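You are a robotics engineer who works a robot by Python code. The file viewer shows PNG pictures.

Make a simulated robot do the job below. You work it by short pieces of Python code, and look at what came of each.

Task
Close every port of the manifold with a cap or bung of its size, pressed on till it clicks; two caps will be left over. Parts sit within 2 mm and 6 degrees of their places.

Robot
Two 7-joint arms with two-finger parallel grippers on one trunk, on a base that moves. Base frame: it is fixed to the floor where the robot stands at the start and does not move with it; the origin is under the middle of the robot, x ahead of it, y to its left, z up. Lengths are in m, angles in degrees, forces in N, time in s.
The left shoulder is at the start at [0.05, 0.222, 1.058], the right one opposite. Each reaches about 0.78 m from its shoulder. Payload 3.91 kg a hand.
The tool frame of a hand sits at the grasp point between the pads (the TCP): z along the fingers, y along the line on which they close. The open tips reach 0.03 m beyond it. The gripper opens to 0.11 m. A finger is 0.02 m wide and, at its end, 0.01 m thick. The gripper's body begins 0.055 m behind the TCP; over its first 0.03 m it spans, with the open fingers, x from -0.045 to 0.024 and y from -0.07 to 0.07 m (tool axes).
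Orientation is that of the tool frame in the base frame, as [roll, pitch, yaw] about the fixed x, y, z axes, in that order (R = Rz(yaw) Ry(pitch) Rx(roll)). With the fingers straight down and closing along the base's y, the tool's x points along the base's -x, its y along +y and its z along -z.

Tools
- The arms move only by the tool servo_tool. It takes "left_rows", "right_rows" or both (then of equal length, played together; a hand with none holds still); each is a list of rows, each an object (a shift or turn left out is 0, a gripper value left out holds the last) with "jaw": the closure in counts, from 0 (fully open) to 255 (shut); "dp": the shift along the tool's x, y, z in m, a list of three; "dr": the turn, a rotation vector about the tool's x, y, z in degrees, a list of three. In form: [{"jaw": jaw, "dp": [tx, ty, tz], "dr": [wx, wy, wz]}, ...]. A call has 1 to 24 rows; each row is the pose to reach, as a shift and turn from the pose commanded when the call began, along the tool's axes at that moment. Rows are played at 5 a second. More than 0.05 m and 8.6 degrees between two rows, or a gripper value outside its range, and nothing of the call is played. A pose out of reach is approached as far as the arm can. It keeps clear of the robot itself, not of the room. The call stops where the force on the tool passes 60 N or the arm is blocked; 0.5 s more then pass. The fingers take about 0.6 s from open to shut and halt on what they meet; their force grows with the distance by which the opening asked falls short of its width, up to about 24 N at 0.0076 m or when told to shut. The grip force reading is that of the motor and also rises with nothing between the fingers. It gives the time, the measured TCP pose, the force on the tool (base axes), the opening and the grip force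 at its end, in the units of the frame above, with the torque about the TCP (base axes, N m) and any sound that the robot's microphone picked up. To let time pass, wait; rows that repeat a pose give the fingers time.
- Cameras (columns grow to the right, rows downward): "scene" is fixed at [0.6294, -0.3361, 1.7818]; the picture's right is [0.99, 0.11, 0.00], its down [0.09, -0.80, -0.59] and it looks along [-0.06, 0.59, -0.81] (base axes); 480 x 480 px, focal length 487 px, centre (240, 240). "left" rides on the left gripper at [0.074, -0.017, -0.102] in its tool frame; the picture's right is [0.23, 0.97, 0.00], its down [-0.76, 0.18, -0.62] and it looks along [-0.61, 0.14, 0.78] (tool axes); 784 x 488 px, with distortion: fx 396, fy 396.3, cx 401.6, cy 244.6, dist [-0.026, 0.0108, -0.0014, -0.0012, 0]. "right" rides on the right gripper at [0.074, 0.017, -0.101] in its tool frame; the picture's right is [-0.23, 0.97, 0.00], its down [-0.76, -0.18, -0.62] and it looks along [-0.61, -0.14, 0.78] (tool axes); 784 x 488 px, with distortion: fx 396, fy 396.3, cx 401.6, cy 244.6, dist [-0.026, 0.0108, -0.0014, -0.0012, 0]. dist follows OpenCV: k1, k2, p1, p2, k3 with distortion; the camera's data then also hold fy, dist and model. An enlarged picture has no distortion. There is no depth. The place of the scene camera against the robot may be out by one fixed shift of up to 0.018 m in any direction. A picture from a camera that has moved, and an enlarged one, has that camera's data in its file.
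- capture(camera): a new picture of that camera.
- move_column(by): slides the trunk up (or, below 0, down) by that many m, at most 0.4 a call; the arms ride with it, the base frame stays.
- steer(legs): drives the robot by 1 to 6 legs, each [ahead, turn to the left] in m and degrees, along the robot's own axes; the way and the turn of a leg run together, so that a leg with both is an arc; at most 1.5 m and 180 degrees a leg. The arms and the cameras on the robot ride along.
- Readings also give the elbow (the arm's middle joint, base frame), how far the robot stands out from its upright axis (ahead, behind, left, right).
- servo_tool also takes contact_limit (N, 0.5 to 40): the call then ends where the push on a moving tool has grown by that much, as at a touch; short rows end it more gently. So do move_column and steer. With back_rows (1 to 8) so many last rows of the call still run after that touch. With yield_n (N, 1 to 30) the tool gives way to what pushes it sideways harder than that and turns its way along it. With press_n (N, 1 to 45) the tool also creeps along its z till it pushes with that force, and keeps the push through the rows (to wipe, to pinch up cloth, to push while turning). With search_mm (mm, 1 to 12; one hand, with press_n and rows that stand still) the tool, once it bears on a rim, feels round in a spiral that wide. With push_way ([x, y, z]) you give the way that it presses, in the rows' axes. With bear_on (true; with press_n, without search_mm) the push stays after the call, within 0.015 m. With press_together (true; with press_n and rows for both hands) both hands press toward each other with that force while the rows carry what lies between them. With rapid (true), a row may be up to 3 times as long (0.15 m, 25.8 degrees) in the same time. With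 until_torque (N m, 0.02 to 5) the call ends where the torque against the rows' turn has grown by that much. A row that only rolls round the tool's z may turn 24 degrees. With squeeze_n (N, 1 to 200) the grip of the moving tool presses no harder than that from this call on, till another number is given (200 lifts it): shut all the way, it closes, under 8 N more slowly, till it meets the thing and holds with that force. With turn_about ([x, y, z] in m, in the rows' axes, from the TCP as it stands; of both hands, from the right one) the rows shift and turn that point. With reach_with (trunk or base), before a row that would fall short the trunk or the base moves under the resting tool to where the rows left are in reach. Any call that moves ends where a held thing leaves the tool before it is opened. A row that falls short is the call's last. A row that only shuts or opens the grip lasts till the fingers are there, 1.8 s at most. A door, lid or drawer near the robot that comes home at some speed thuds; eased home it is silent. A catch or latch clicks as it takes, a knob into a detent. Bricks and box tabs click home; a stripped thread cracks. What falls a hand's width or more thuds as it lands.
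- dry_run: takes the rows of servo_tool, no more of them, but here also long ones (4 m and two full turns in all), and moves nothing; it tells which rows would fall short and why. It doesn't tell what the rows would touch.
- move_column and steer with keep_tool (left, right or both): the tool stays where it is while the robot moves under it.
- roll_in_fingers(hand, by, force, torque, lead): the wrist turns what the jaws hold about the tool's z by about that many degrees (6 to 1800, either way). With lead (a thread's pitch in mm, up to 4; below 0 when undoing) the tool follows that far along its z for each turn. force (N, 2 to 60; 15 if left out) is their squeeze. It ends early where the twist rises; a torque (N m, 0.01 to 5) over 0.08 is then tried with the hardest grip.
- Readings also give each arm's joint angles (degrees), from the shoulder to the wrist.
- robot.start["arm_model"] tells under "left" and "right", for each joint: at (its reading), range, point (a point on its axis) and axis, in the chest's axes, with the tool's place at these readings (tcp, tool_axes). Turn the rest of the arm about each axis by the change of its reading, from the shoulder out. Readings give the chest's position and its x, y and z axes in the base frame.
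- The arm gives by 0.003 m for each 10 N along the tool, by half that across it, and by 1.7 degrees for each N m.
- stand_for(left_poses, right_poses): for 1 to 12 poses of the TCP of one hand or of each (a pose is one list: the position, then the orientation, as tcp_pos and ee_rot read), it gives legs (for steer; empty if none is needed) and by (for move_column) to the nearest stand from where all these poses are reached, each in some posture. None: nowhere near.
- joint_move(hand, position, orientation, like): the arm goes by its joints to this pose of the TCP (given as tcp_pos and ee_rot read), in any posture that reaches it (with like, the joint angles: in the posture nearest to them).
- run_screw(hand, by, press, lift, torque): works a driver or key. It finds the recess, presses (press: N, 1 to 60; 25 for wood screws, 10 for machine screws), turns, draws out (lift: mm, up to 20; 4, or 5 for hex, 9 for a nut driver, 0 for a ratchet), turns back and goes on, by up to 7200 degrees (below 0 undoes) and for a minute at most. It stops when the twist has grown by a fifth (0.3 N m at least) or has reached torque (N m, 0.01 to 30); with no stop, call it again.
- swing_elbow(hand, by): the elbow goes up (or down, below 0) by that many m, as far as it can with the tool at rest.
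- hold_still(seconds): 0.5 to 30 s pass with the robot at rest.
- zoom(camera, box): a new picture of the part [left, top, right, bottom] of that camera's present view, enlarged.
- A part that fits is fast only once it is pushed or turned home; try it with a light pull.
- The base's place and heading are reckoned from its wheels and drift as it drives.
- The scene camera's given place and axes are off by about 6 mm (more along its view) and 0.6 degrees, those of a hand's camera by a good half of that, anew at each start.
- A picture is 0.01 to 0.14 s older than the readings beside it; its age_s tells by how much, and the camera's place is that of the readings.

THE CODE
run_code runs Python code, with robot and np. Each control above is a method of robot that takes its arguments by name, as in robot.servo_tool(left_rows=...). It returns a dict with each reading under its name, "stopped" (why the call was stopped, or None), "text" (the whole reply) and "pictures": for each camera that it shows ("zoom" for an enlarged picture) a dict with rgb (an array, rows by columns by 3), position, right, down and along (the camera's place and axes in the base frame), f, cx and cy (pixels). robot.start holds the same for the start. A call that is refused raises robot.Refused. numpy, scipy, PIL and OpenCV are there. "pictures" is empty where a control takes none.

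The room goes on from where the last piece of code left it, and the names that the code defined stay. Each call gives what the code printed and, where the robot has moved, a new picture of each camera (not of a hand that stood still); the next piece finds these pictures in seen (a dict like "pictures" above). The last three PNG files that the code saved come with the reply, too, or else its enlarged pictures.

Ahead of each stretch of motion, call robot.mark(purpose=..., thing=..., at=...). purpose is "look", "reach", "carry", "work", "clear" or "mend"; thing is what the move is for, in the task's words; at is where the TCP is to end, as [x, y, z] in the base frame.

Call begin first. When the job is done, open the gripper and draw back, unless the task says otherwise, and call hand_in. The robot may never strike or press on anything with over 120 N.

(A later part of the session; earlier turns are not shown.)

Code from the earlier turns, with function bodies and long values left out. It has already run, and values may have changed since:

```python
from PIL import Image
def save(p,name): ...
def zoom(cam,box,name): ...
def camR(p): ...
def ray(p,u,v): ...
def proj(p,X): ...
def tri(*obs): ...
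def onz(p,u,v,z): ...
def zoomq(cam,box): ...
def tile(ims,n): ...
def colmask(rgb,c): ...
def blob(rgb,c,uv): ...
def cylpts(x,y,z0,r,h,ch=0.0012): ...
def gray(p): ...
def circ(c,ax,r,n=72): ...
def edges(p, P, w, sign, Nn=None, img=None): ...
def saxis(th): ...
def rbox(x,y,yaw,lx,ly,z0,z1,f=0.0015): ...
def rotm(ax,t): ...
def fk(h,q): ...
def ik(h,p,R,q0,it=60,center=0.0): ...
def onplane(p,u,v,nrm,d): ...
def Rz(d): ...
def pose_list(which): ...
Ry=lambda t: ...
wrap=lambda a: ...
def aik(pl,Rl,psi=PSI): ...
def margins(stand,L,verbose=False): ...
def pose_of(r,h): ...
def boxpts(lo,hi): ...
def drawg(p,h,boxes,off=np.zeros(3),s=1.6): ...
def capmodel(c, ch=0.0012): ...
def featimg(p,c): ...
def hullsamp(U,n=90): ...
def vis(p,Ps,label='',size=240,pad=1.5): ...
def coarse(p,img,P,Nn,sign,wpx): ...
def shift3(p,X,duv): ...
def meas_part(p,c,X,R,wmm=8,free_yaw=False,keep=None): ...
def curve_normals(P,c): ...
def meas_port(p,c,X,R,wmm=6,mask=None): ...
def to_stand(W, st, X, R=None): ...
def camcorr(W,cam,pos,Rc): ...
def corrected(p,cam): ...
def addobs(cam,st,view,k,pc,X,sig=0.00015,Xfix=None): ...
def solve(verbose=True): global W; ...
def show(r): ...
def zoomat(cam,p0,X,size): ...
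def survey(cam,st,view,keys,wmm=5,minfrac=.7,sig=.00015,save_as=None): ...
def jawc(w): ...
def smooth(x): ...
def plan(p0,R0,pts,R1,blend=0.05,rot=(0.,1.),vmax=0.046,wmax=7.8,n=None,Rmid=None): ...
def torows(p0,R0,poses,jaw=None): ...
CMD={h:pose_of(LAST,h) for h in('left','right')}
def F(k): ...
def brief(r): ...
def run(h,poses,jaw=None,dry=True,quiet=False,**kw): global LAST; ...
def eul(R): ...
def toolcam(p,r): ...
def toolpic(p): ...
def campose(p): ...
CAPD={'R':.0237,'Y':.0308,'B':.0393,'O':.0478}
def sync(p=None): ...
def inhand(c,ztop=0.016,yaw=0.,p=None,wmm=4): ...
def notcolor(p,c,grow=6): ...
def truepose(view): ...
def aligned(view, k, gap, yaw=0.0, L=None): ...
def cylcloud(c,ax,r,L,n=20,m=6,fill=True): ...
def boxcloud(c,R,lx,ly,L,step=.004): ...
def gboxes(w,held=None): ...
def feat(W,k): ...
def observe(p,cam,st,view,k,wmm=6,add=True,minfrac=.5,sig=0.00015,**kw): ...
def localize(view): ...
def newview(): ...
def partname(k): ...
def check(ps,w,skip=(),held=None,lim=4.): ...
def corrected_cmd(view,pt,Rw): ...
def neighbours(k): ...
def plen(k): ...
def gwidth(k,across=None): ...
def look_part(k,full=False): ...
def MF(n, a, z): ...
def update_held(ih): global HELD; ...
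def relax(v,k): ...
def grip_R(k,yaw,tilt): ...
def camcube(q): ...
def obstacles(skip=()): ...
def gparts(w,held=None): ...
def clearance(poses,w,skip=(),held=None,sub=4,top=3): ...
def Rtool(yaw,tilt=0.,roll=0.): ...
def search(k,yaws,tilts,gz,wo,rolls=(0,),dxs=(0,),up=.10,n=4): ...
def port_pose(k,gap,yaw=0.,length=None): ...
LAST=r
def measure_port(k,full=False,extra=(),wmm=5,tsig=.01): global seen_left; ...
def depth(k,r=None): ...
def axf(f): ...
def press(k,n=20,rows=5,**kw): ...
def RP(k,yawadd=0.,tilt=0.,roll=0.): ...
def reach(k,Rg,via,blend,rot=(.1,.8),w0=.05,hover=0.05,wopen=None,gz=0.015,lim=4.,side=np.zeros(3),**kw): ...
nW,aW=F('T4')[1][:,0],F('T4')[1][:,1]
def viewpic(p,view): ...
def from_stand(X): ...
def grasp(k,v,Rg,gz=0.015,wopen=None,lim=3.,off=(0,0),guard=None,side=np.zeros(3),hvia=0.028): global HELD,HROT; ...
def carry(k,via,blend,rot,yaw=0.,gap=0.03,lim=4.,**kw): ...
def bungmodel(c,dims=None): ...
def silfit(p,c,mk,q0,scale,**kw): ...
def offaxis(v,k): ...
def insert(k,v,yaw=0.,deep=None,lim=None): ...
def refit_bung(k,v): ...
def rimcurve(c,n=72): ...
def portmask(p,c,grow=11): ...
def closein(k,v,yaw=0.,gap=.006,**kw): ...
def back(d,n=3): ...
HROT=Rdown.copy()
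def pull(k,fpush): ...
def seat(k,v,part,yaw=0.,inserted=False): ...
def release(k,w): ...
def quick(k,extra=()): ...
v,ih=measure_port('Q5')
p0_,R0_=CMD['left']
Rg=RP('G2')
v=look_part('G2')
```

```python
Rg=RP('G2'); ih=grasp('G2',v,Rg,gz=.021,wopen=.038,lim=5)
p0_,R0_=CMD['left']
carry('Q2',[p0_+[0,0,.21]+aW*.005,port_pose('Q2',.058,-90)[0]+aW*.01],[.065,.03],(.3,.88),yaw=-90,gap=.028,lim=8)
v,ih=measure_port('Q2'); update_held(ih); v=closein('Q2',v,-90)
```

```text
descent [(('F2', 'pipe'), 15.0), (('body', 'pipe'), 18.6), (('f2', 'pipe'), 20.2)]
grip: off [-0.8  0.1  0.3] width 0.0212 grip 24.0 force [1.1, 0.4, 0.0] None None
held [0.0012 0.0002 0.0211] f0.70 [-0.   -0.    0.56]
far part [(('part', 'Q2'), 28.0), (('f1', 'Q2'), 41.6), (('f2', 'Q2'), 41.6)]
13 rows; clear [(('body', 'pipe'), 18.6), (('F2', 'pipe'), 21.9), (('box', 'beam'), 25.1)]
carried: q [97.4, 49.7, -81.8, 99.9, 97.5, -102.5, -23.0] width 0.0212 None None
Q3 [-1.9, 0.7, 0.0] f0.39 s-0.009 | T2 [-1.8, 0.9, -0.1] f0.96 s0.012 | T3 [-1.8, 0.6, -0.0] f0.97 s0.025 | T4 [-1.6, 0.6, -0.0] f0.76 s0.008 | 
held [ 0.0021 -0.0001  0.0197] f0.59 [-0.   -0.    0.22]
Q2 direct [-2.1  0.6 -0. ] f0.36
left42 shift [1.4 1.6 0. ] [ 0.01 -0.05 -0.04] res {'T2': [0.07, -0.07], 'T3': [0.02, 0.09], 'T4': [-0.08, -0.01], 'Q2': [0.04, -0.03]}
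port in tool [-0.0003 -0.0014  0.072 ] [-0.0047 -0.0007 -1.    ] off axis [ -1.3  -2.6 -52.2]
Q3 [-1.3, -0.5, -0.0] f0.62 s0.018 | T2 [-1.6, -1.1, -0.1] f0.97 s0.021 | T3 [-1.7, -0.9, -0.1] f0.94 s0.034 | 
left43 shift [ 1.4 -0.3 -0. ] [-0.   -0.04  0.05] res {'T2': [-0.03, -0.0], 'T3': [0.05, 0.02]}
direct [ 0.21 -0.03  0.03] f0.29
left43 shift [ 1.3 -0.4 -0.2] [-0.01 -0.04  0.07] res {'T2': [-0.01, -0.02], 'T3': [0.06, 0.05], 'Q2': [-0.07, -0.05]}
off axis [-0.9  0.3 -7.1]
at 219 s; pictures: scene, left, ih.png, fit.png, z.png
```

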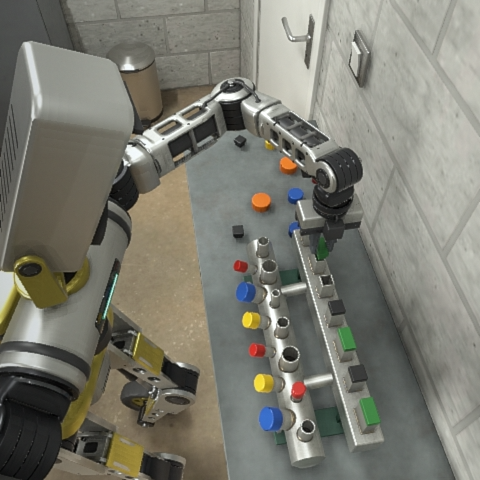

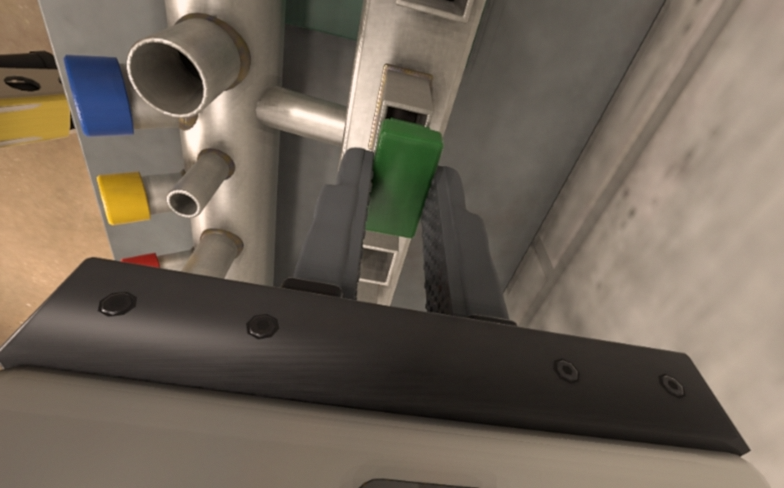

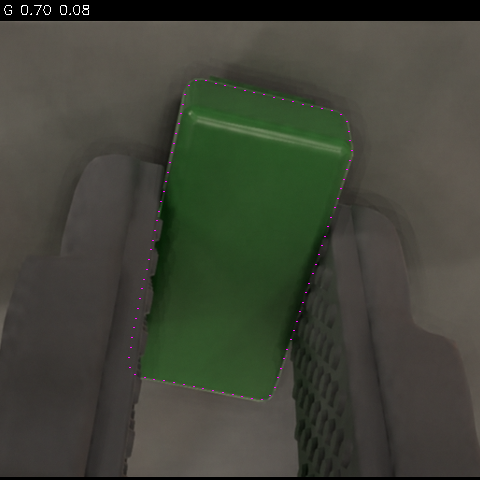

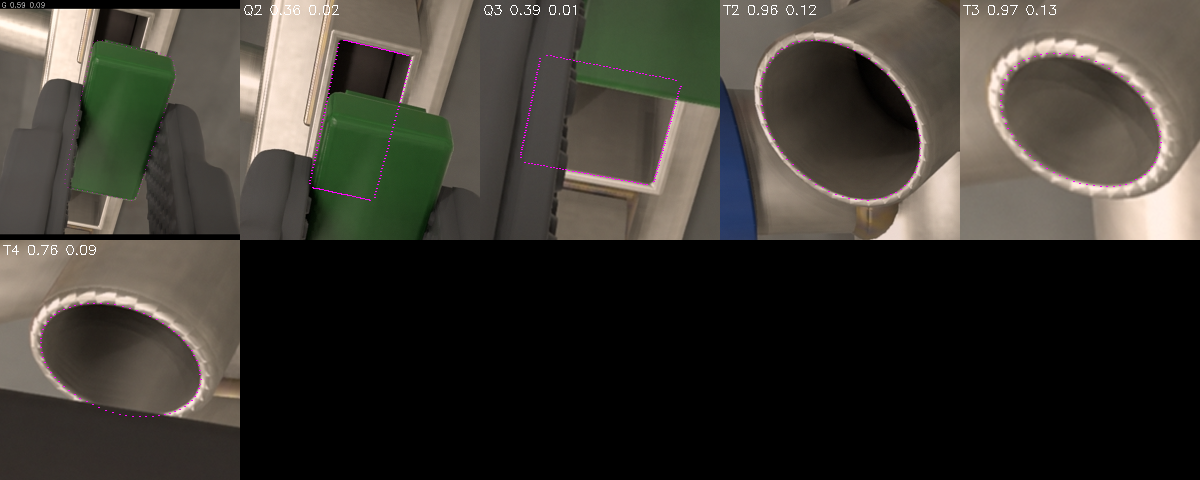

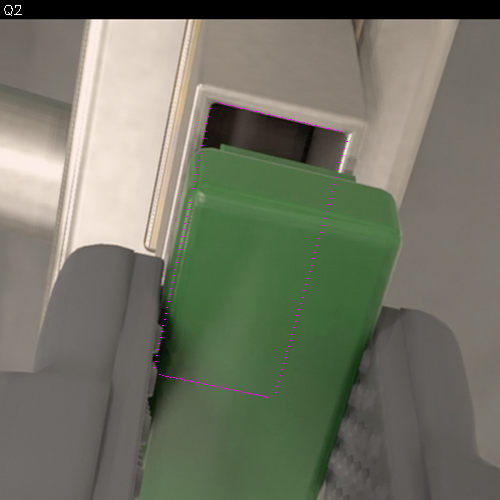

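```python
HELD=np.array([.0012,.0002,.0212]); print(offaxis(v,'Q2'))
seat('Q2',v,'G2',yaw=-90); release('Q2',.036)
p0_,R0_=CMD['left']; Rg=RP('K3')
reach('K3',Rg,[p0_+[0,0,.045],MF(-.025,.305,.085)],[.03,.075],rot=(.1,.75),w0=.036,gz=.021,wopen=.043,hover=.055,side=aW*.003,lim=3)
v=look_part('K3'); Image.fromarray(refit_bung('K3',v)).save('fit.png')
```

```text
[-1.3  1.2 -5.6]
slid on: depth [ 2.  -1.1 10.4] force [ 0.5  0.3 -1. ] stop stopped in row 5 (le heard None
pressed: depth [ 0.7 -0.  10.5] force [ -2.5  -0.2 -19.5] stop None heard snap
pull 11.9 [ 0.1 -0.8  2.5] moved -0.0 heard None
released, width 0.0361 force [0.5, -0.6, -0.2] heard None
far part [(('f1', 'Q2'), 32.7), (('F2', 'pipe'), 39.6), (('f1', 'Q1'), 41.2)]
16 rows; clear [(('f2', 'Q2'), 7.0), (('f1', 'Q2'), 7.4), (('F2', 'Q2'), 10.3)]
hover off [ 0.  -1.5 -0.3] q [89.5, 99.3, -94.4, 135.5, 86.6, -86.3, 47.8] None None
O2 [0.2, -0.9, -1.1] f0.48  | K3 [0.6, -0.5, 0.5] f0.97 y0.2 | 
left44 shift [ 0.5 -0.3  0.1] [-0.01 -0.02 -0.01] res {'K3': [-0.01, 0.01]}
part in tool [-0.     -0.0008  0.0758]
K3 dxy [-0.03 -0.  ] dyaw 0.17 [0.0266 0.0265 0.0115 0.0016] f0.99
at 227 s; pictures: scene, left, fit0.png, fit.png
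```

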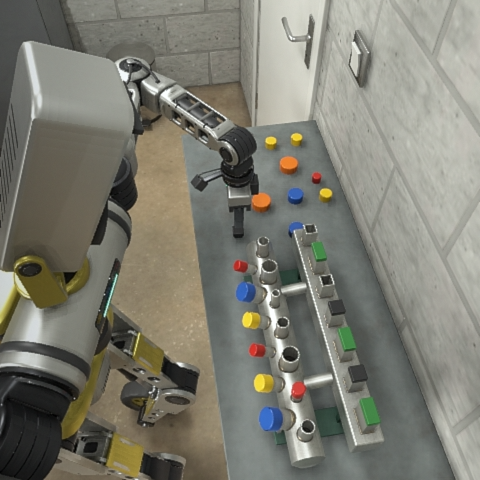

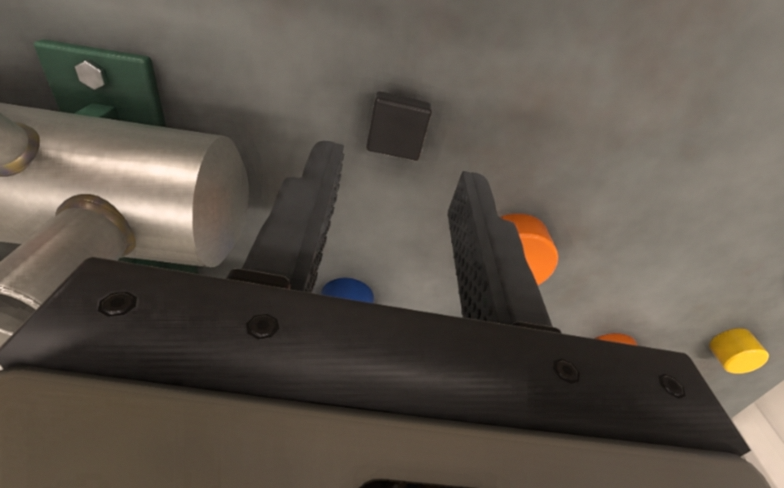

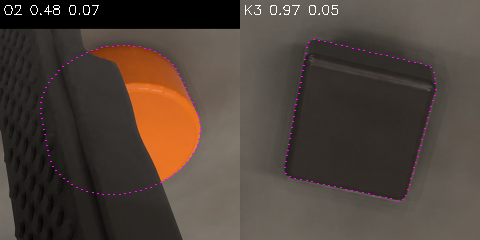

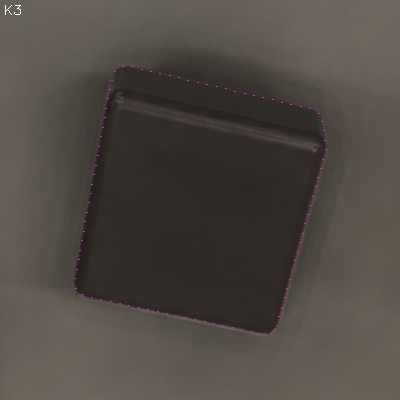

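```python
Rg=RP('K3'); ih=grasp('K3',v,Rg,gz=.021,wopen=.043,lim=5)
p0_,R0_=CMD['left']
carry('Q3',[p0_+[0,0,.215]+nW*.02,port_pose('Q3',.062)[0]+aW*.01],[.08,.03],(.3,.88),gap=.03,lim=8)
v,ih=measure_port('Q3'); update_held(ih); v=closein('Q3',v,gap=.005)
```

```text
descent [(('body', 'pipe'), 25.8), (('F1', 'bench'), 32.5), (('F2', 'bench'), 32.5)]
grip: off [-1.   1.8  0.8] width 0.026 grip 23.8 force [-0.1, 0.3, -0.1] None None
held [0.0003 0.     0.0225] f1.00 [-0.    0.    0.06]
far part [(('part', 'Q3'), 30.0), (('part', 'Q2'), 38.9), (('f1', 'Q2'), 39.5)]
12 rows; clear [(('body', 'pipe'), 25.8), (('part', 'Q3'), 30.0), (('F1', 'bench'), 32.5)]
carried: q [99.1, 38.6, -83.8, 94.3, 98.0, -101.3, 72.5] width 0.026 None None
Q1 [1.4, -1.6, 0.0] f1.00 s0.014 | cQ2 [0.8, -1.3, -1.3] f1.00  | cQ4 [0.9, -1.2, -1.6] f1.00  | cQ5 [0.7, -1.4, -1.3] f1.00  | 
held [0.0002 0.     0.0225] f0.98 [-0.    0.    0.02]
Q3 direct [ 0.8 -1.8  0.1] f0.54
left45 shift [ 1.8  0.1 -0.1] [ 0.03 -0.05  0.01] res {'Q1': [0.02, 0.0], 'cQ2': [-0.11, -0.06], 'cQ4': [0.01, -0.06], 'cQ5': [0.19, 0.01], 'Q3': [-0.09, 0.07]}
port in tool [ 0.0011 -0.0005  0.0757] [-0.0037  0.0017 -1.    ] off axis [ -0.7  -0.4 -53.2]
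Q1 [0.6, -0.6, 0.0] f1.00 s0.001 | cQ2 [1.3, -0.5, 0.8] f1.00  | cQ4 [1.3, -0.3, 0.4] f1.00  | cQ5 [1.0, -0.3, 0.6] f0.76  | 
left46 shift [ 0.4 -0.9  0.8] [ 0.02 -0.01 -0.04] res {'Q1': [0.03, 0.04], 'cQ2': [-0.19, -0.06], 'cQ4': [-0.2, -0.09], 'cQ5': [0.07, -0.05]}
off axis [ 0.  -0.7 -5.1]
at 233 s; pictures: scene, left, ih.png, fit.png, z.png
```

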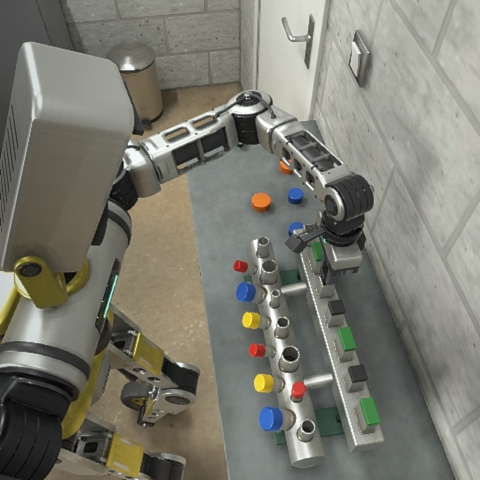

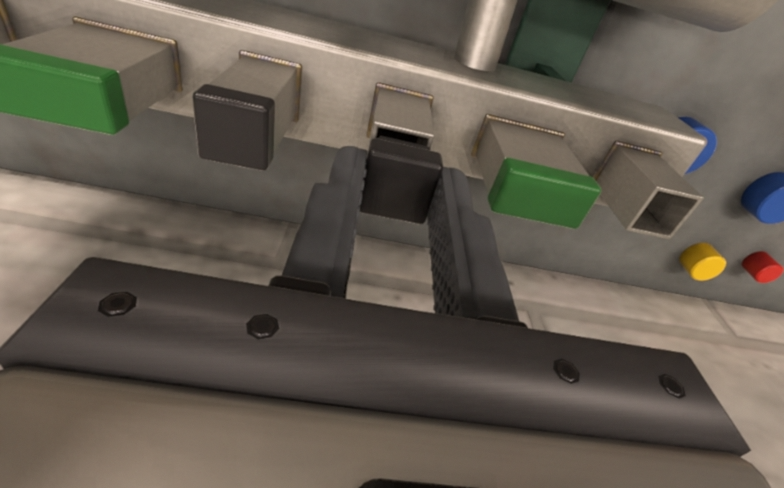

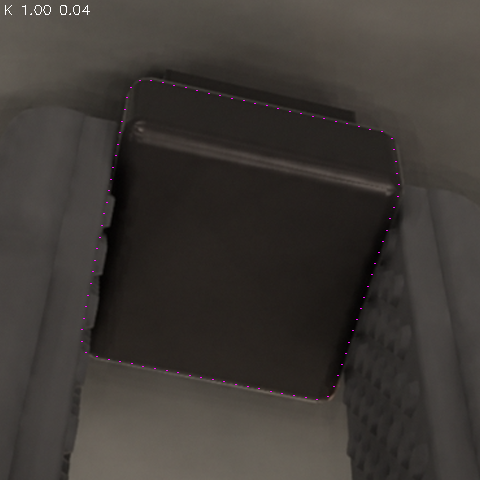

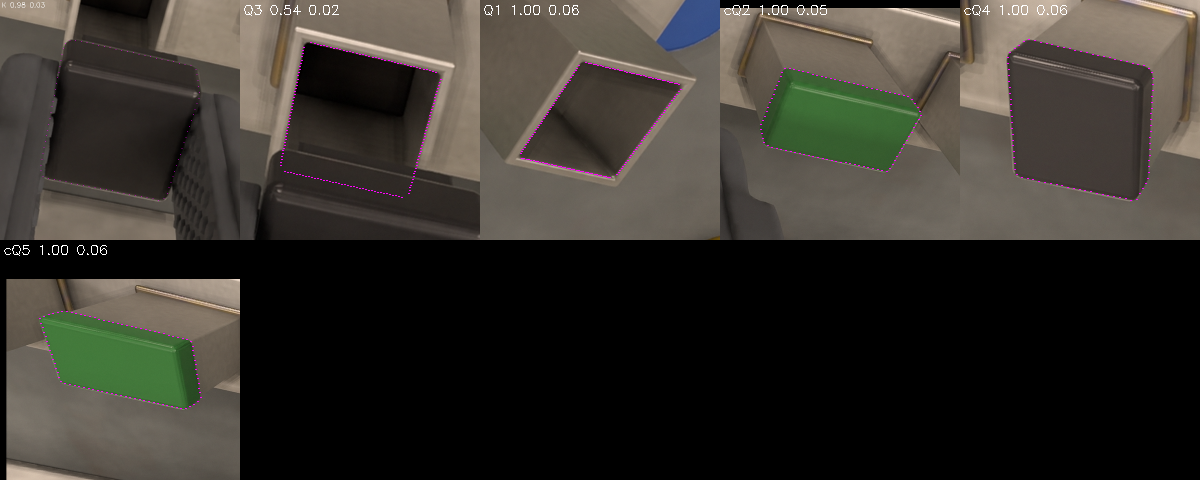

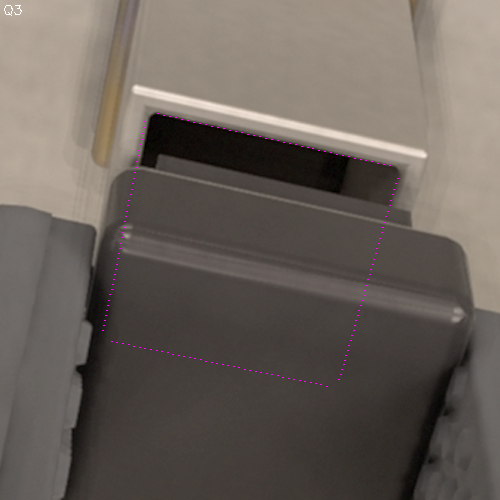

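```python
seat('Q3',v,'K3'); release('Q3',.039)
p0_,R0_=CMD['left']; Rg=RP('K1')
reach('K1',Rg,[p0_+[0,0,.05],MF(.07,.33,.085),F('K1')[0]+[0,0,.115]-aW*.02],[.035,.1,.05],rot=(.1,.8),w0=.039,gz=.021,wopen=.044,hover=.05,lim=3)
v=look_part('K1'); Image.fromarray(refit_bung('K1',v)).save('fit.png')
```

```text
slid on: depth [1.1 0.2 9.7] force [ 0.9 -0.2 -0.7] stop stopped in row 5 (le heard None
pressed: depth [ 0.7  0.9 10.5] force [  3.1   1.9 -20.4] stop None heard snap
pull 12.3 [3.1 0.6 4.4] moved -0.0 heard None
released, width 0.0392 force [0.1, 0.7, 0.2] heard None
far part [(('f2', 'Q2'), 35.0), (('f1', 'Q2'), 38.8), (('f2', 'Q1'), 41.6)]
16 rows; clear [(('f2', 'Q3'), 5.6), (('f1', 'Q3'), 6.7), (('F2', 'Q3'), 12.9)]
hover off [-3.6 -2.2  0.5] q [87.7, 103.9, -92.9, 73.3, 92.2, -85.0, 23.6] None None
Y1 [3.1, -0.9, -2.0] f0.63  | Y2 [3.8, -1.1, -2.4] f0.64  | O1 [3.1, -0.7, -1.0] f0.83  | K1 [2.6, -0.8, -0.5] f0.90 y0.0 | 
left47 shift [ 2.5 -0.1  0.1] [ 0.   -0.07 -0.02] res {'O1': [0.01, 0.0], 'K1': [-0.06, 0.02]}
part in tool [-0.0023  0.0009  0.0716]
K1 dxy [-0.07 -0.01] dyaw -0.04 [0.0267 0.0266 0.0115 0.0016] f0.93
at 242 s; pictures: scene, left, fit0.png, fit.png
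```

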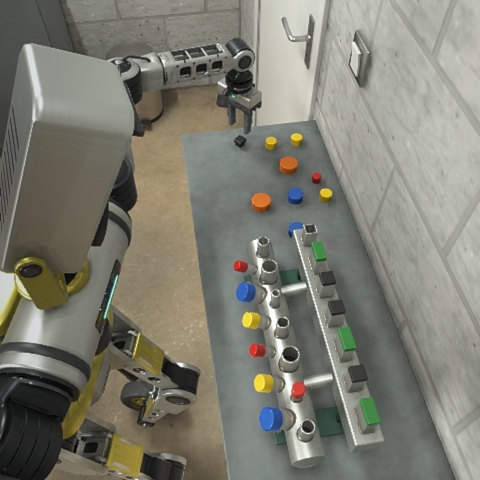

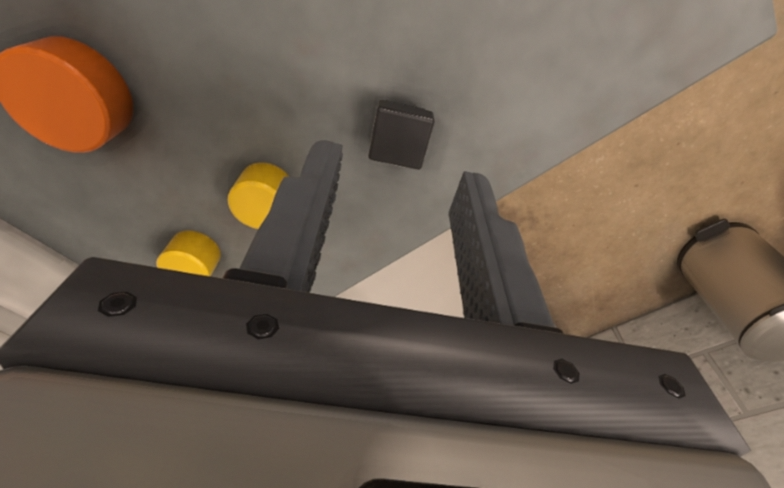

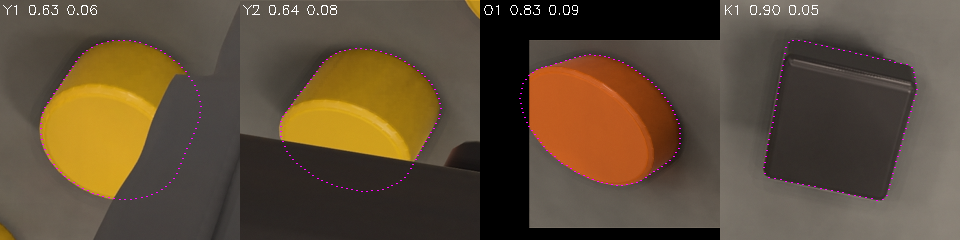

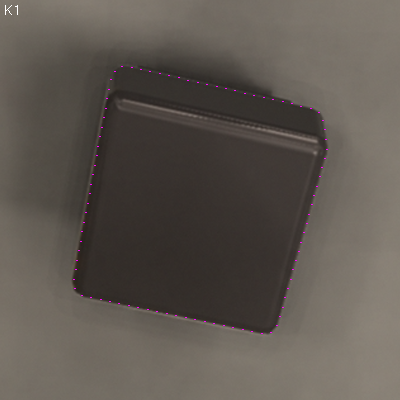

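```python
Rg=RP('K1'); ih=grasp('K1',v,Rg,gz=.0205,wopen=.044,lim=5)
p0_,R0_=CMD['left']
carry('Q1',[p0_+[0,0,.10],port_pose('Q1',.065)[0]+aW*.015],[.06,.04],(.15,.85),gap=.03,lim=8)
v,ih=measure_port('Q1'); update_held(ih); v=closein('Q1',v,gap=.005)
```

```text
descent [(('F1', 'bench'), 32.0), (('F2', 'bench'), 32.0), (('F2', 'Y1'), 38.9)]
grip: off [ 0.2  1.6 -1.1] width 0.0262 grip 24.3 force [0.3, -1.1, -0.3] None None
held [0.0017 0.     0.0197] f1.02 [ 0.   -0.   -0.18]
far part [(('part', 'Q1'), 30.0), (('f2', 'Q2'), 37.1), (('f1', 'Q1'), 42.2)]
14 rows; clear [(('part', 'Q1'), 30.0), (('F1', 'bench'), 32.0), (('F2', 'bench'), 32.0)]
carried: q [96.6, 59.4, -81.1, 101.4, 96.4, -103.9, 58.9] width 0.0262 None None
cQ2 [1.2, -0.2, -0.9] f1.00  | cQ3 [0.8, -0.4, -0.3] f1.00  | 
held [0.0017 0.     0.0197] f1.00 [ 0.    0.   -0.19]
Q1 direct [ 1.2 -0.8  0. ] f0.66
left48 shift [ 1.1 -0.6 -0.2] [-0.   -0.03 -0.04] res {'cQ2': [0.02, -0.1], 'cQ3': [0.1, -0.13], 'Q1': [-0.07, 0.07]}
port in tool [ 0.0071 -0.0012  0.0686] [ 0.0035  0.0028 -1.    ] off axis [ -5.6  -1.1 -48.9]
cQ2 [0.4, 0.2, 0.6] f1.00  | cQ3 [-0.0, -0.0, 1.0] f0.80  | 
left49 shift [-0.1 -0.5  0.2] [-0.02 -0.   -0.01] res {'cQ2': [-0.03, -0.02], 'cQ3': [-0.03, -0.01]}
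direct [-0.02  0.08  0.  ] f0.31
left49 shift [-0.  -0.6  0.1] [-0.02 -0.   -0.01] res {'cQ2': [0.0, -0.01], 'cQ3': [-0.03, -0.01], 'Q1': [-0.02, 0.0]}
off axis [ 0.1 -0.3 -4.4]
at 248 s; pictures: scene, left, ih.png, fit.png, z.png
```

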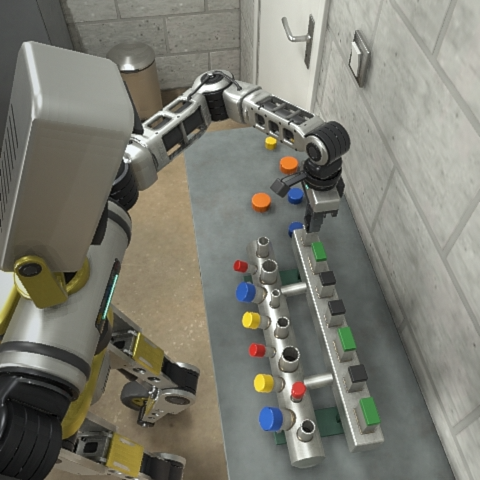

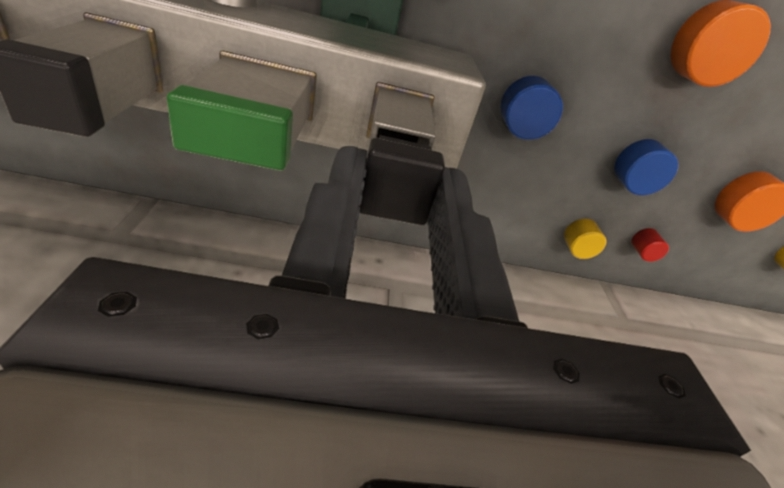

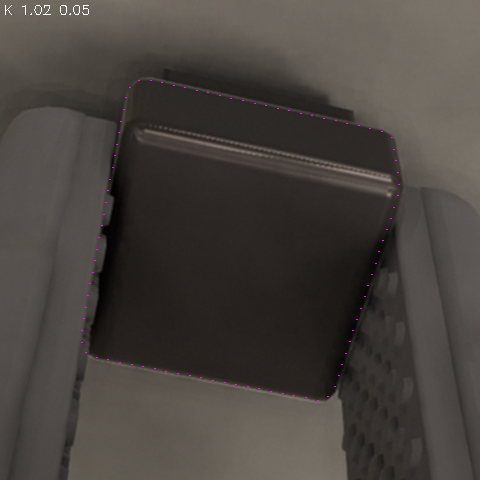

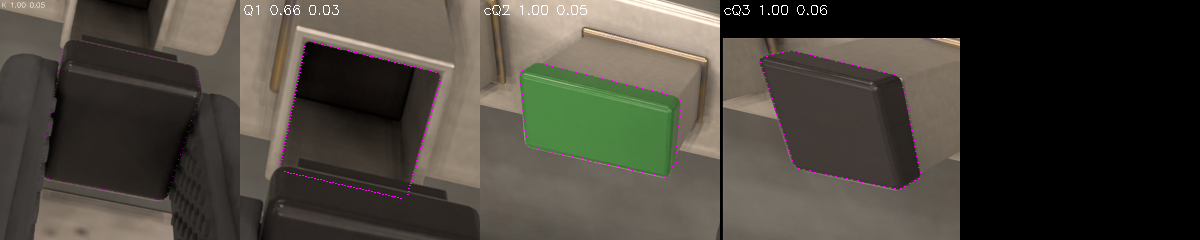

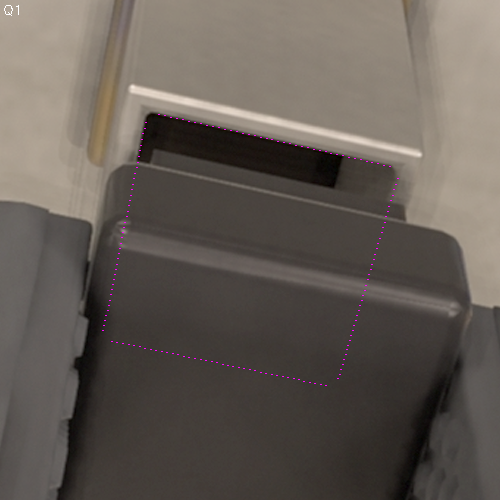

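```python
seat('Q1',v,'K1'); release('Q1',.039)
search('B4',[-74,-65,-55],[0],.015,.056,n=3)
p0_,R0_=CMD['left']; Rg=Rtool(-65)
reach('B4',Rg,[p0_+[0,0,.04],MF(.106,.295,.075)],[.025,.05],rot=(.12,.72),w0=.039,gz=.015,wopen=.056,hover=.065,side=aW*.004,lim=3)
v=look_part('B4')
```

```text
slid on: depth [1.9 0.6 9.5] force [-0.7 -0.1 -0.7] stop stopped in row 5 (le heard None
pressed: depth [ 1.6 -0.3 12.5] force [ -0.8   2.3 -20.1] stop None heard snap
pull 12.2 [-0.8 -0.7  6. ] moved -0.0 heard None
released, width 0.0391 force [-0.1, 0.1, 1.1] heard None
B4
(15.4, -74.0, 0, 0, 0, [(('box', 'beam'), 15.4), (('F1', 'bench'), 23.5), (('F2', 'bench'), 23.5)])
(13.7, -65.0, 0, 0, 0, [(('box', 'beam'), 13.7), (('F1', 'bench'), 23.5), (('F2', 'bench'), 23.5)])
(13.2, -55.0, 0, 0, 0, [(('box', 'beam'), 13.2), (('body', 'beam'), 23.3), (('F1', 'bench'), 23.5)])
far part [(('f2', 'Q1'), 22.3), (('F2', 'Q1'), 39.0), (('box', 'Q1'), 41.7)]
14 rows; clear [(('f2', 'Q1'), 3.2), (('f1', 'Q1'), 9.3), (('F2', 'Q1'), 9.4)]
hover off [-0.2 -3.5 -1.5] q [80.5, 75.2, -83.0, 103.4, 87.2, -88.6, -36.8] None None
B4 [-1.5, -0.0, -0.4] f0.96  | 
left50 shift [1.1 0.7 0. ] [ 0.02 -0.03  0.02] res {'B4': [0.03, 0.0]}
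part in tool [-0.0012 -0.0001  0.0785]
at 256 s; pictures: scene, left, fit0.png
```

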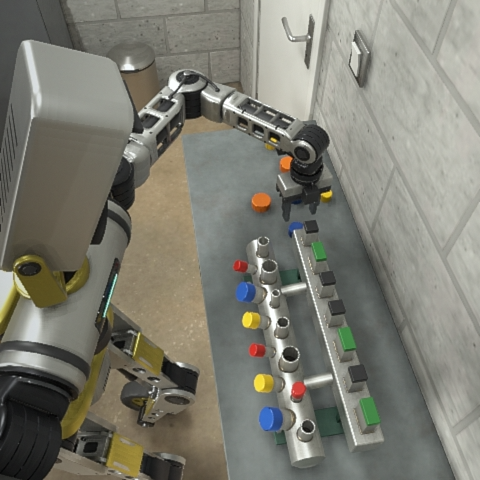

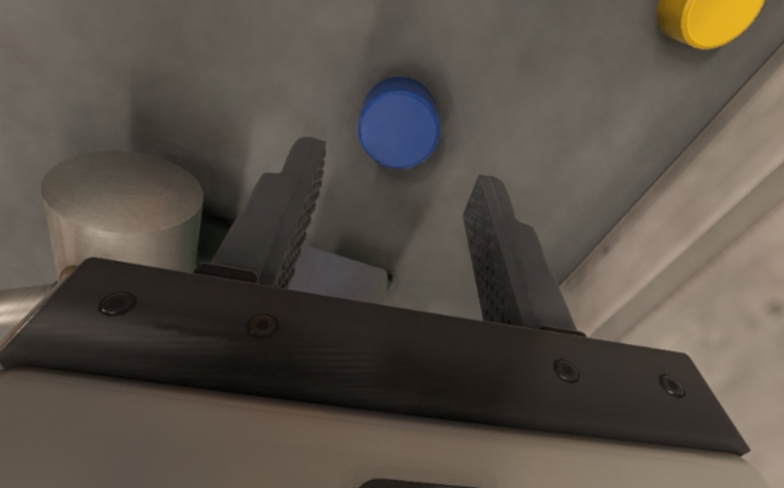

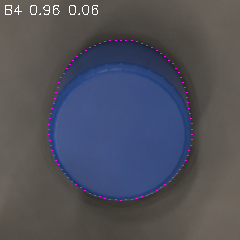

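```python
def pull(k,fpush):
    pa,Ra=CMD['left']; ax=Ra@HROT[:,2]; d=fpush/1900+.0012; q=(pa+ax*d,Ra); z0=np.array(LAST['left_tcp_pos'])
    r=run('left',[(pa+ax*d*.6,Ra),q,q,q],dry=False,quiet=True); f=axf(r['left_wrist_force']); mv=(np.array(r['left_tcp_pos'])-z0)@ax*1000
    print('pull %.1f'%(d*1000),f,'moved %.1f'%mv,'heard',r.get('heard')); return mv,f[2],r
ih=grasp('B4',v,Rg,gz=.015,wopen=.056,lim=5,side=aW*.002)
p0_,R0_=CMD['left']
carry('T5',[p0_+[0,0,.21]+aW*.005-nW*.02,port_pose('T5',.07)[0]+aW*.02],[.075,.04],(.25,.88),gap=.033,lim=8)
v,ih=measure_port('T5'); update_held(ih); v=closein('T5',v,gap=.005)
```

```text
descent [(('box', 'beam'), 13.7), (('F1', 'bench'), 23.5), (('F2', 'bench'), 23.5)]
grip: off [-1.2  0.2  0.2] width 0.0382 grip 24.6 force [-0.5, 0.4, -0.2] None None
held [0.001  0.0001 0.016 ] f0.92 [ 0.  0. -0.]
far part [(('part', 'T5'), 33.0), (('f1', 'T5'), 39.5), (('f2', 'T5'), 39.5)]
17 rows; clear [(('box', 'beam'), 13.7), (('F1', 'bench'), 23.5), (('F2', 'bench'), 23.5)]
carried: q [98.8, 18.2, -85.9, 98.6, 99.1, -95.5, 96.9] width 0.0382 None None
T3 [0.6, -0.2, 0.0] f0.88 s0.003 | T4 [0.4, -0.2, -0.0] f1.00 s0.006 | cT6 [0.4, 0.6, -1.8] f0.96  | T7 [-0.6, -0.2, -0.0] f0.96 s0.009 | cS3 [-1.0, 0.7, -3.2] f0.82  | 
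held [0.001  0.0002 0.016 ] f0.78 [ 0. -0. -0.]
T5 direct [ 0.1 -0.1  0.1] f0.43
left51 shift [ 0.4  0.2 -0.8] [ 0.03 -0.02 -0.05] res {'T3': [0.05, 0.02], 'T4': [-0.01, -0.03], 'cT6': [-0.01, -0.1], 'T7': [0.01, -0.02], 'cS3': [-0.33, 0.42], 'T5': [-0.03, -0.13]}
port in tool [0.0005 0.     0.073 ] [-0.0041 -0.0006 -1.    ] off axis [  0.7  -0.2 -57. ]
T3 [0.9, -1.4, 0.0] f0.83 s-0.002 | T4 [1.0, -1.5, -0.0] f0.96 s0.001 | cT6 [1.4, -1.4, -0.5] f0.89  | T7 [1.1, -1.7, 0.0] f0.96 s0.002 | cS3 [0.1, -0.9, -2.0] f0.80  | 
left52 shift [ 1.4 -0.3  0.9] [-0.02 -0.08  0.03] res {'T3': [0.07, -0.01], 'T4': [-0.0, -0.04], 'cT6': [-0.08, -0.02], 'T7': [-0.02, 0.03], 'cS3': [-0.36, 0.39]}
off axis [-0.5 -0.3 -3.9]
at 263 s; pictures: scene, left, ih.png, fit.png, z.png
```

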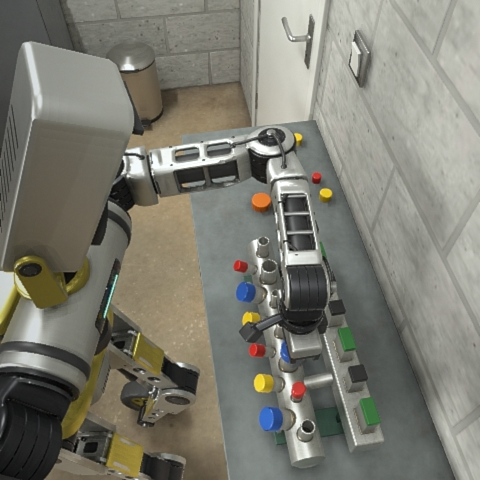

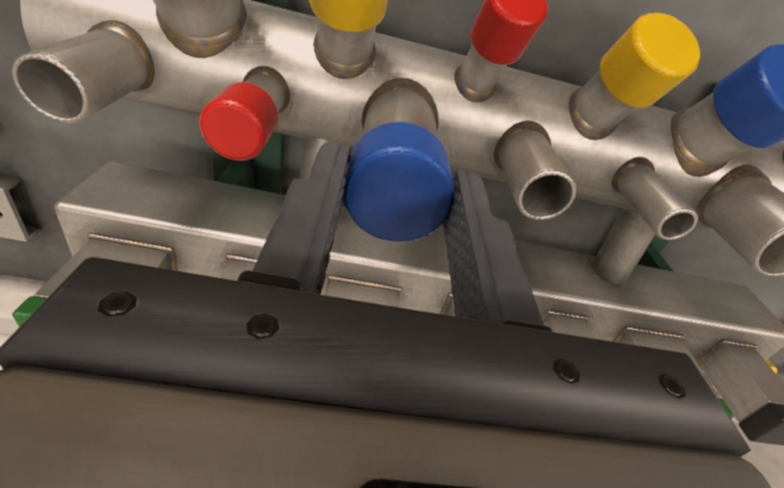

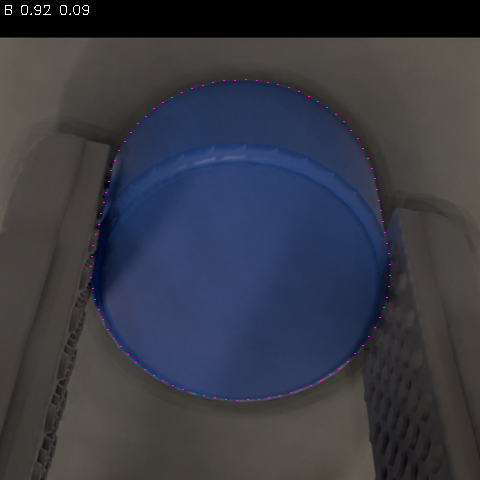

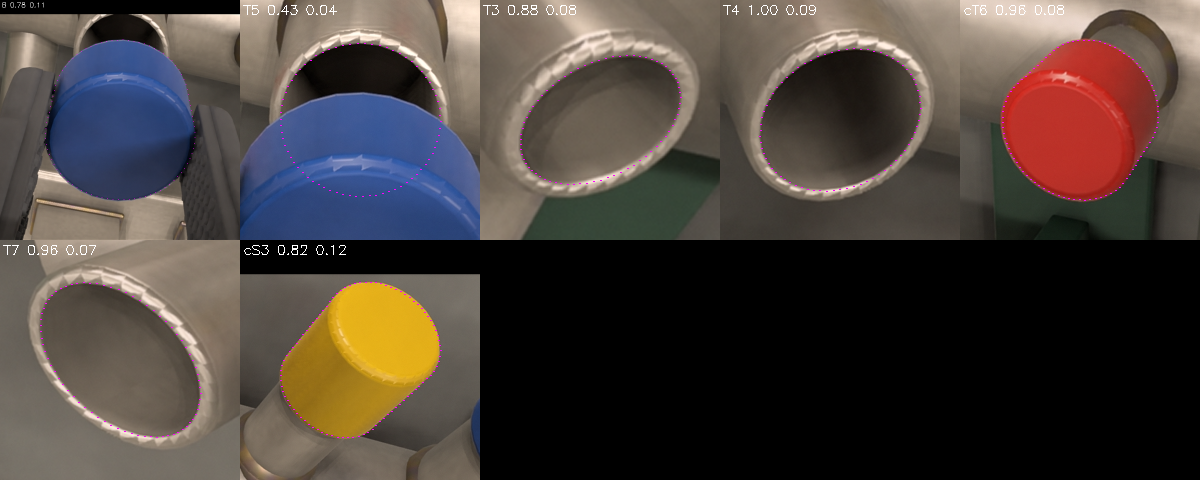

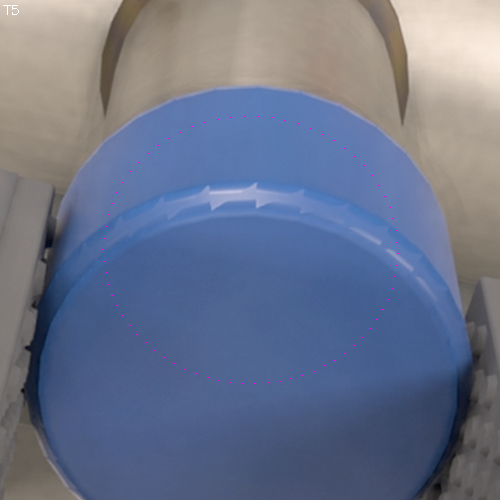

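```python
seat('T5',v,'B4'); release('T5',CAPD['B']+.014)
p0_,R0_=CMD['left']; Rg=Rtool(15.7,8)
reach('Y5',Rg,[p0_+[0,0,.075],MF(.12,.30,.10)],[.04,.1],rot=(.15,.8),w0=.053,gz=.015,wopen=.047,hover=.05,side=-nW*.004,lim=3)
v=look_part('Y5')
```

```text
slid on: depth [ 1.2  0.1 16.8] force [-0.  -0.  -0.8] stop stopped in row 6 (le heard None
pressed: depth [ 1.3  1.  19.3] force [ -2.2   3.  -20.3] stop None heard snap
pull 11.9 [-3.   0.2  3.6] moved -0.1 heard None
released, width 0.0533 force [0.3, -0.1, -0.2] heard None
far part [(('box', 'wall'), 23.4), (('wrist', 'wall'), 29.3), (('wrist', 'switch'), 31.6)]
15 rows; clear [(('f2', 'T5'), 7.0), (('f1', 'T5'), 7.1), (('F2', 'T5'), 7.7)]
hover off [-1.6 -2.5  2.3] q [82.0, 72.7, -86.4, 77.4, 85.7, -78.2, 21.0] None None
R2 [0.0, -0.0, -1.1] f0.98  | Y5 [0.3, -0.2, -1.0] f0.94  | O1 [-0.2, -0.2, -0.7] f0.42  | 
left53 shift [ 0.5  0.  -0. ] [-0.02 -0.02  0.03] res {'R2': [-0.01, -0.07], 'Y5': [0.0, 0.08]}
part in tool [0.0016 0.002  0.0675]
at 272 s; pictures: scene, left, fit0.png
```

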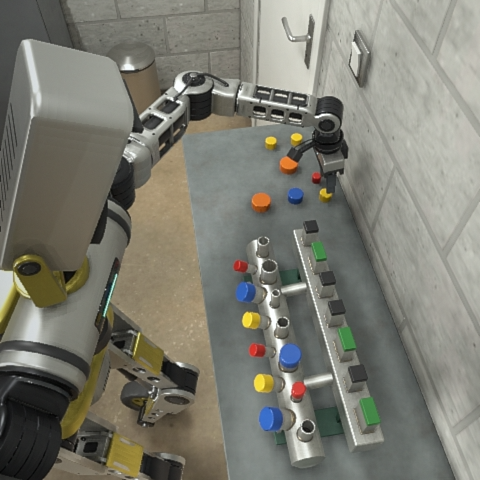

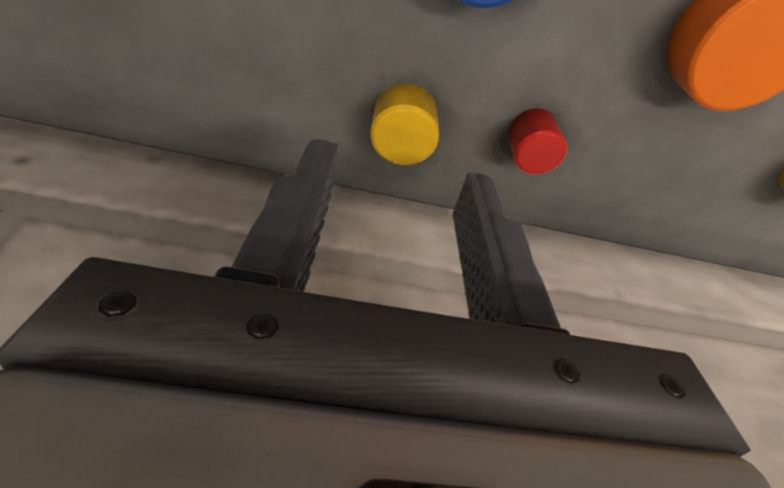

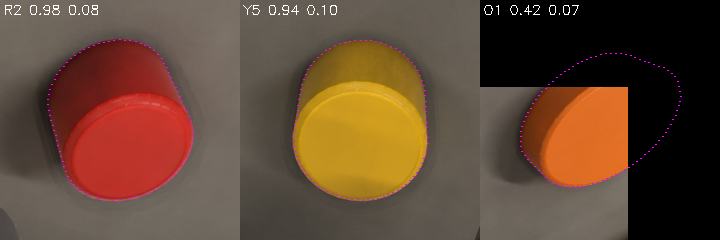

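```python
ih=grasp('Y5',v,Rg,gz=.0155,wopen=.047,lim=5)
p0_,R0_=CMD['left']
carry('T7',[p0_+[0,0,.07]-nW*.02,MF(.11,.29,.11),port_pose('T7',.068)[0]+aW*.02],[.04,.08,.04],(.2,.88),gap=.032,lim=8)
v,ih=measure_port('T7',extra=['cS6','cS5']); update_held(ih); v=closein('T7',v,gap=.005,extra=['cS6','cS5'])
```

```text
descent [(('F1', 'R2'), 13.0), (('f1', 'R2'), 17.8), (('box', 'wall'), 19.5)]
grip: off [ 0.5  0.5 -0.6] width 0.0295 grip 23.9 force [0.1, -0.3, 0.7] None None
held [0.0017 0.0002 0.0143] f0.79 [ 0. -0. -0.]
far part [(('part', 'T7'), 32.0), (('f1', 'T7'), 36.0), (('f2', 'T7'), 36.0)]
18 rows; clear [(('box', 'wall'), 19.5), (('F1', 'R2'), 21.7), (('F1', 'bench'), 22.3)]
carried: q [98.3, -6.8, -87.7, 73.1, 89.4, -94.4, 95.2] width 0.0295 None None
cT5 [-0.1, -1.0, -2.0] f0.94  | cT6 [0.2, -0.9, -1.9] f0.99  | 
held [0.0016 0.0003 0.0143] f0.73 [-0.  0.  0.]
T7 direct [ 0.5 -1.4  0.1] f0.58
left54 shift [1.3 0.2 0.2] [ 0.01 -0.04 -0.03] res {'cT5': [-0.11, 0.05], 'cT6': [-0.03, 0.06], 'T7': [0.08, 0.03]}
port in tool [ 0.0091 -0.0012  0.0638] [-0.1415 -0.0004 -0.9899] off axis [ -0.3  -1.5 -50.1]
cT5 [-0.7, -0.6, -1.3] f0.88  | cT6 [-0.2, -0.5, -1.1] f0.99  | cS5 [-1.3, 0.4, -3.0] f0.66  | cS5 [-1.4, 0.4, -3.0] f0.68  | 
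left55 shift [0.5 0.1 0.3] [ 0.01 -0.01 -0.01] res {'cT5': [-0.01, 0.04], 'cT6': [-0.01, 0.03]}
off axis [ 0.7 -0.7 -5.4]
at 279 s; pictures: scene, left, ih.png, fit.png, z.png
```

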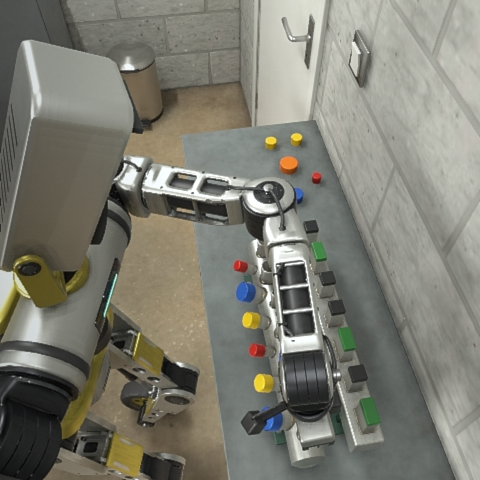

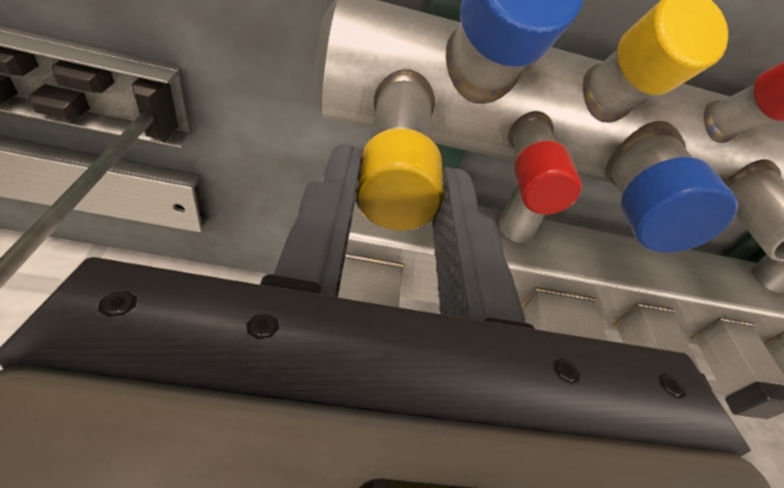

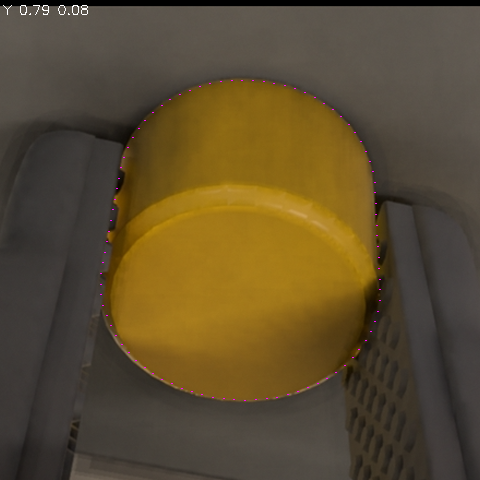

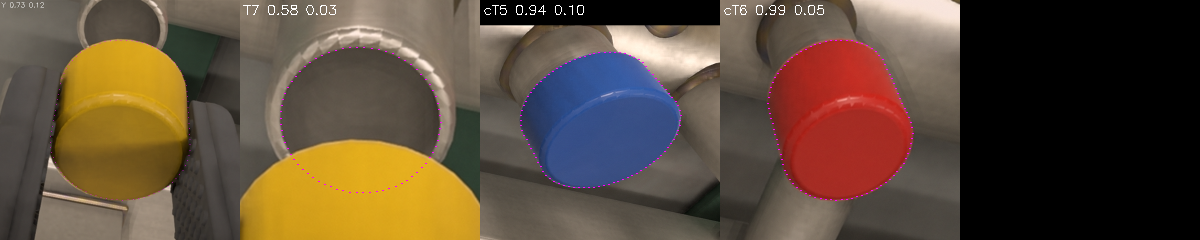

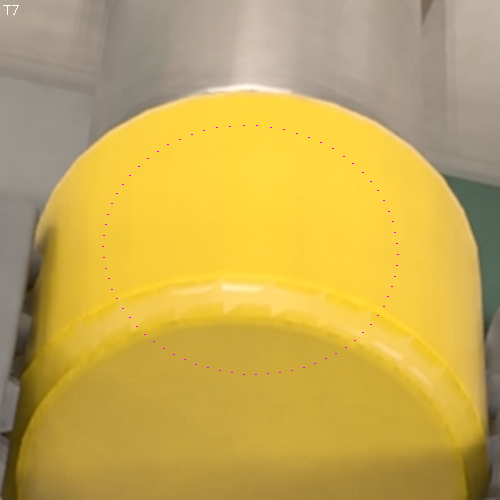

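```python
seat('T7',v,'Y5'); release('T7',CAPD['Y']+.014)
p0_,R0_=CMD['left']; Rg=Rtool(15.7,10)
reach('R2',Rg,[p0_+[0,0,.08],MF(.10,.33,.10)],[.04,.11],rot=(.15,.8),w0=.045,gz=.0155,wopen=.041,hover=.05,side=-nW*.004,lim=3)
v=look_part('R2')
```

```text
slid on: depth [ 1.1  1.8 16.8] force [ 0.4  1.2 -7.2] stop  heard None
pressed: depth [ 2.5 -0.3 19.2] force [ -1.8   1.8 -21.3] stop None heard snap
pull 12.4 [-2.3  1.3  6.7] moved 0.1 heard None
released, width 0.0443 force [0.5, 0.6, 0.1] heard None
far part [(('box', 'wall'), 33.8), (('wrist', 'switch'), 34.5), (('f2', 'R2'), 36.5)]
19 rows; clear [(('f1', 'T7'), 6.0), (('F1', 'T7'), 6.3), (('f2', 'T7'), 8.5)]
hover off [ 1.9 -0.5  3.8] q [80.0, 77.8, -84.2, 72.6, 87.5, -75.7, 10.5] None None
R2 [0.4, 0.1, 0.1] f0.99  | Y2 [-1.4, -0.0, -1.4] f0.90  | 
left56 shift [-0.2 -0.6  0.7] [ 0.04  0.02 -0.06] res {'R2': [-0.02, -0.07], 'Y2': [0.01, 0.07]}
part in tool [0.0068 0.0016 0.0696]
at 287 s; pictures: scene, left, fit0.png
```

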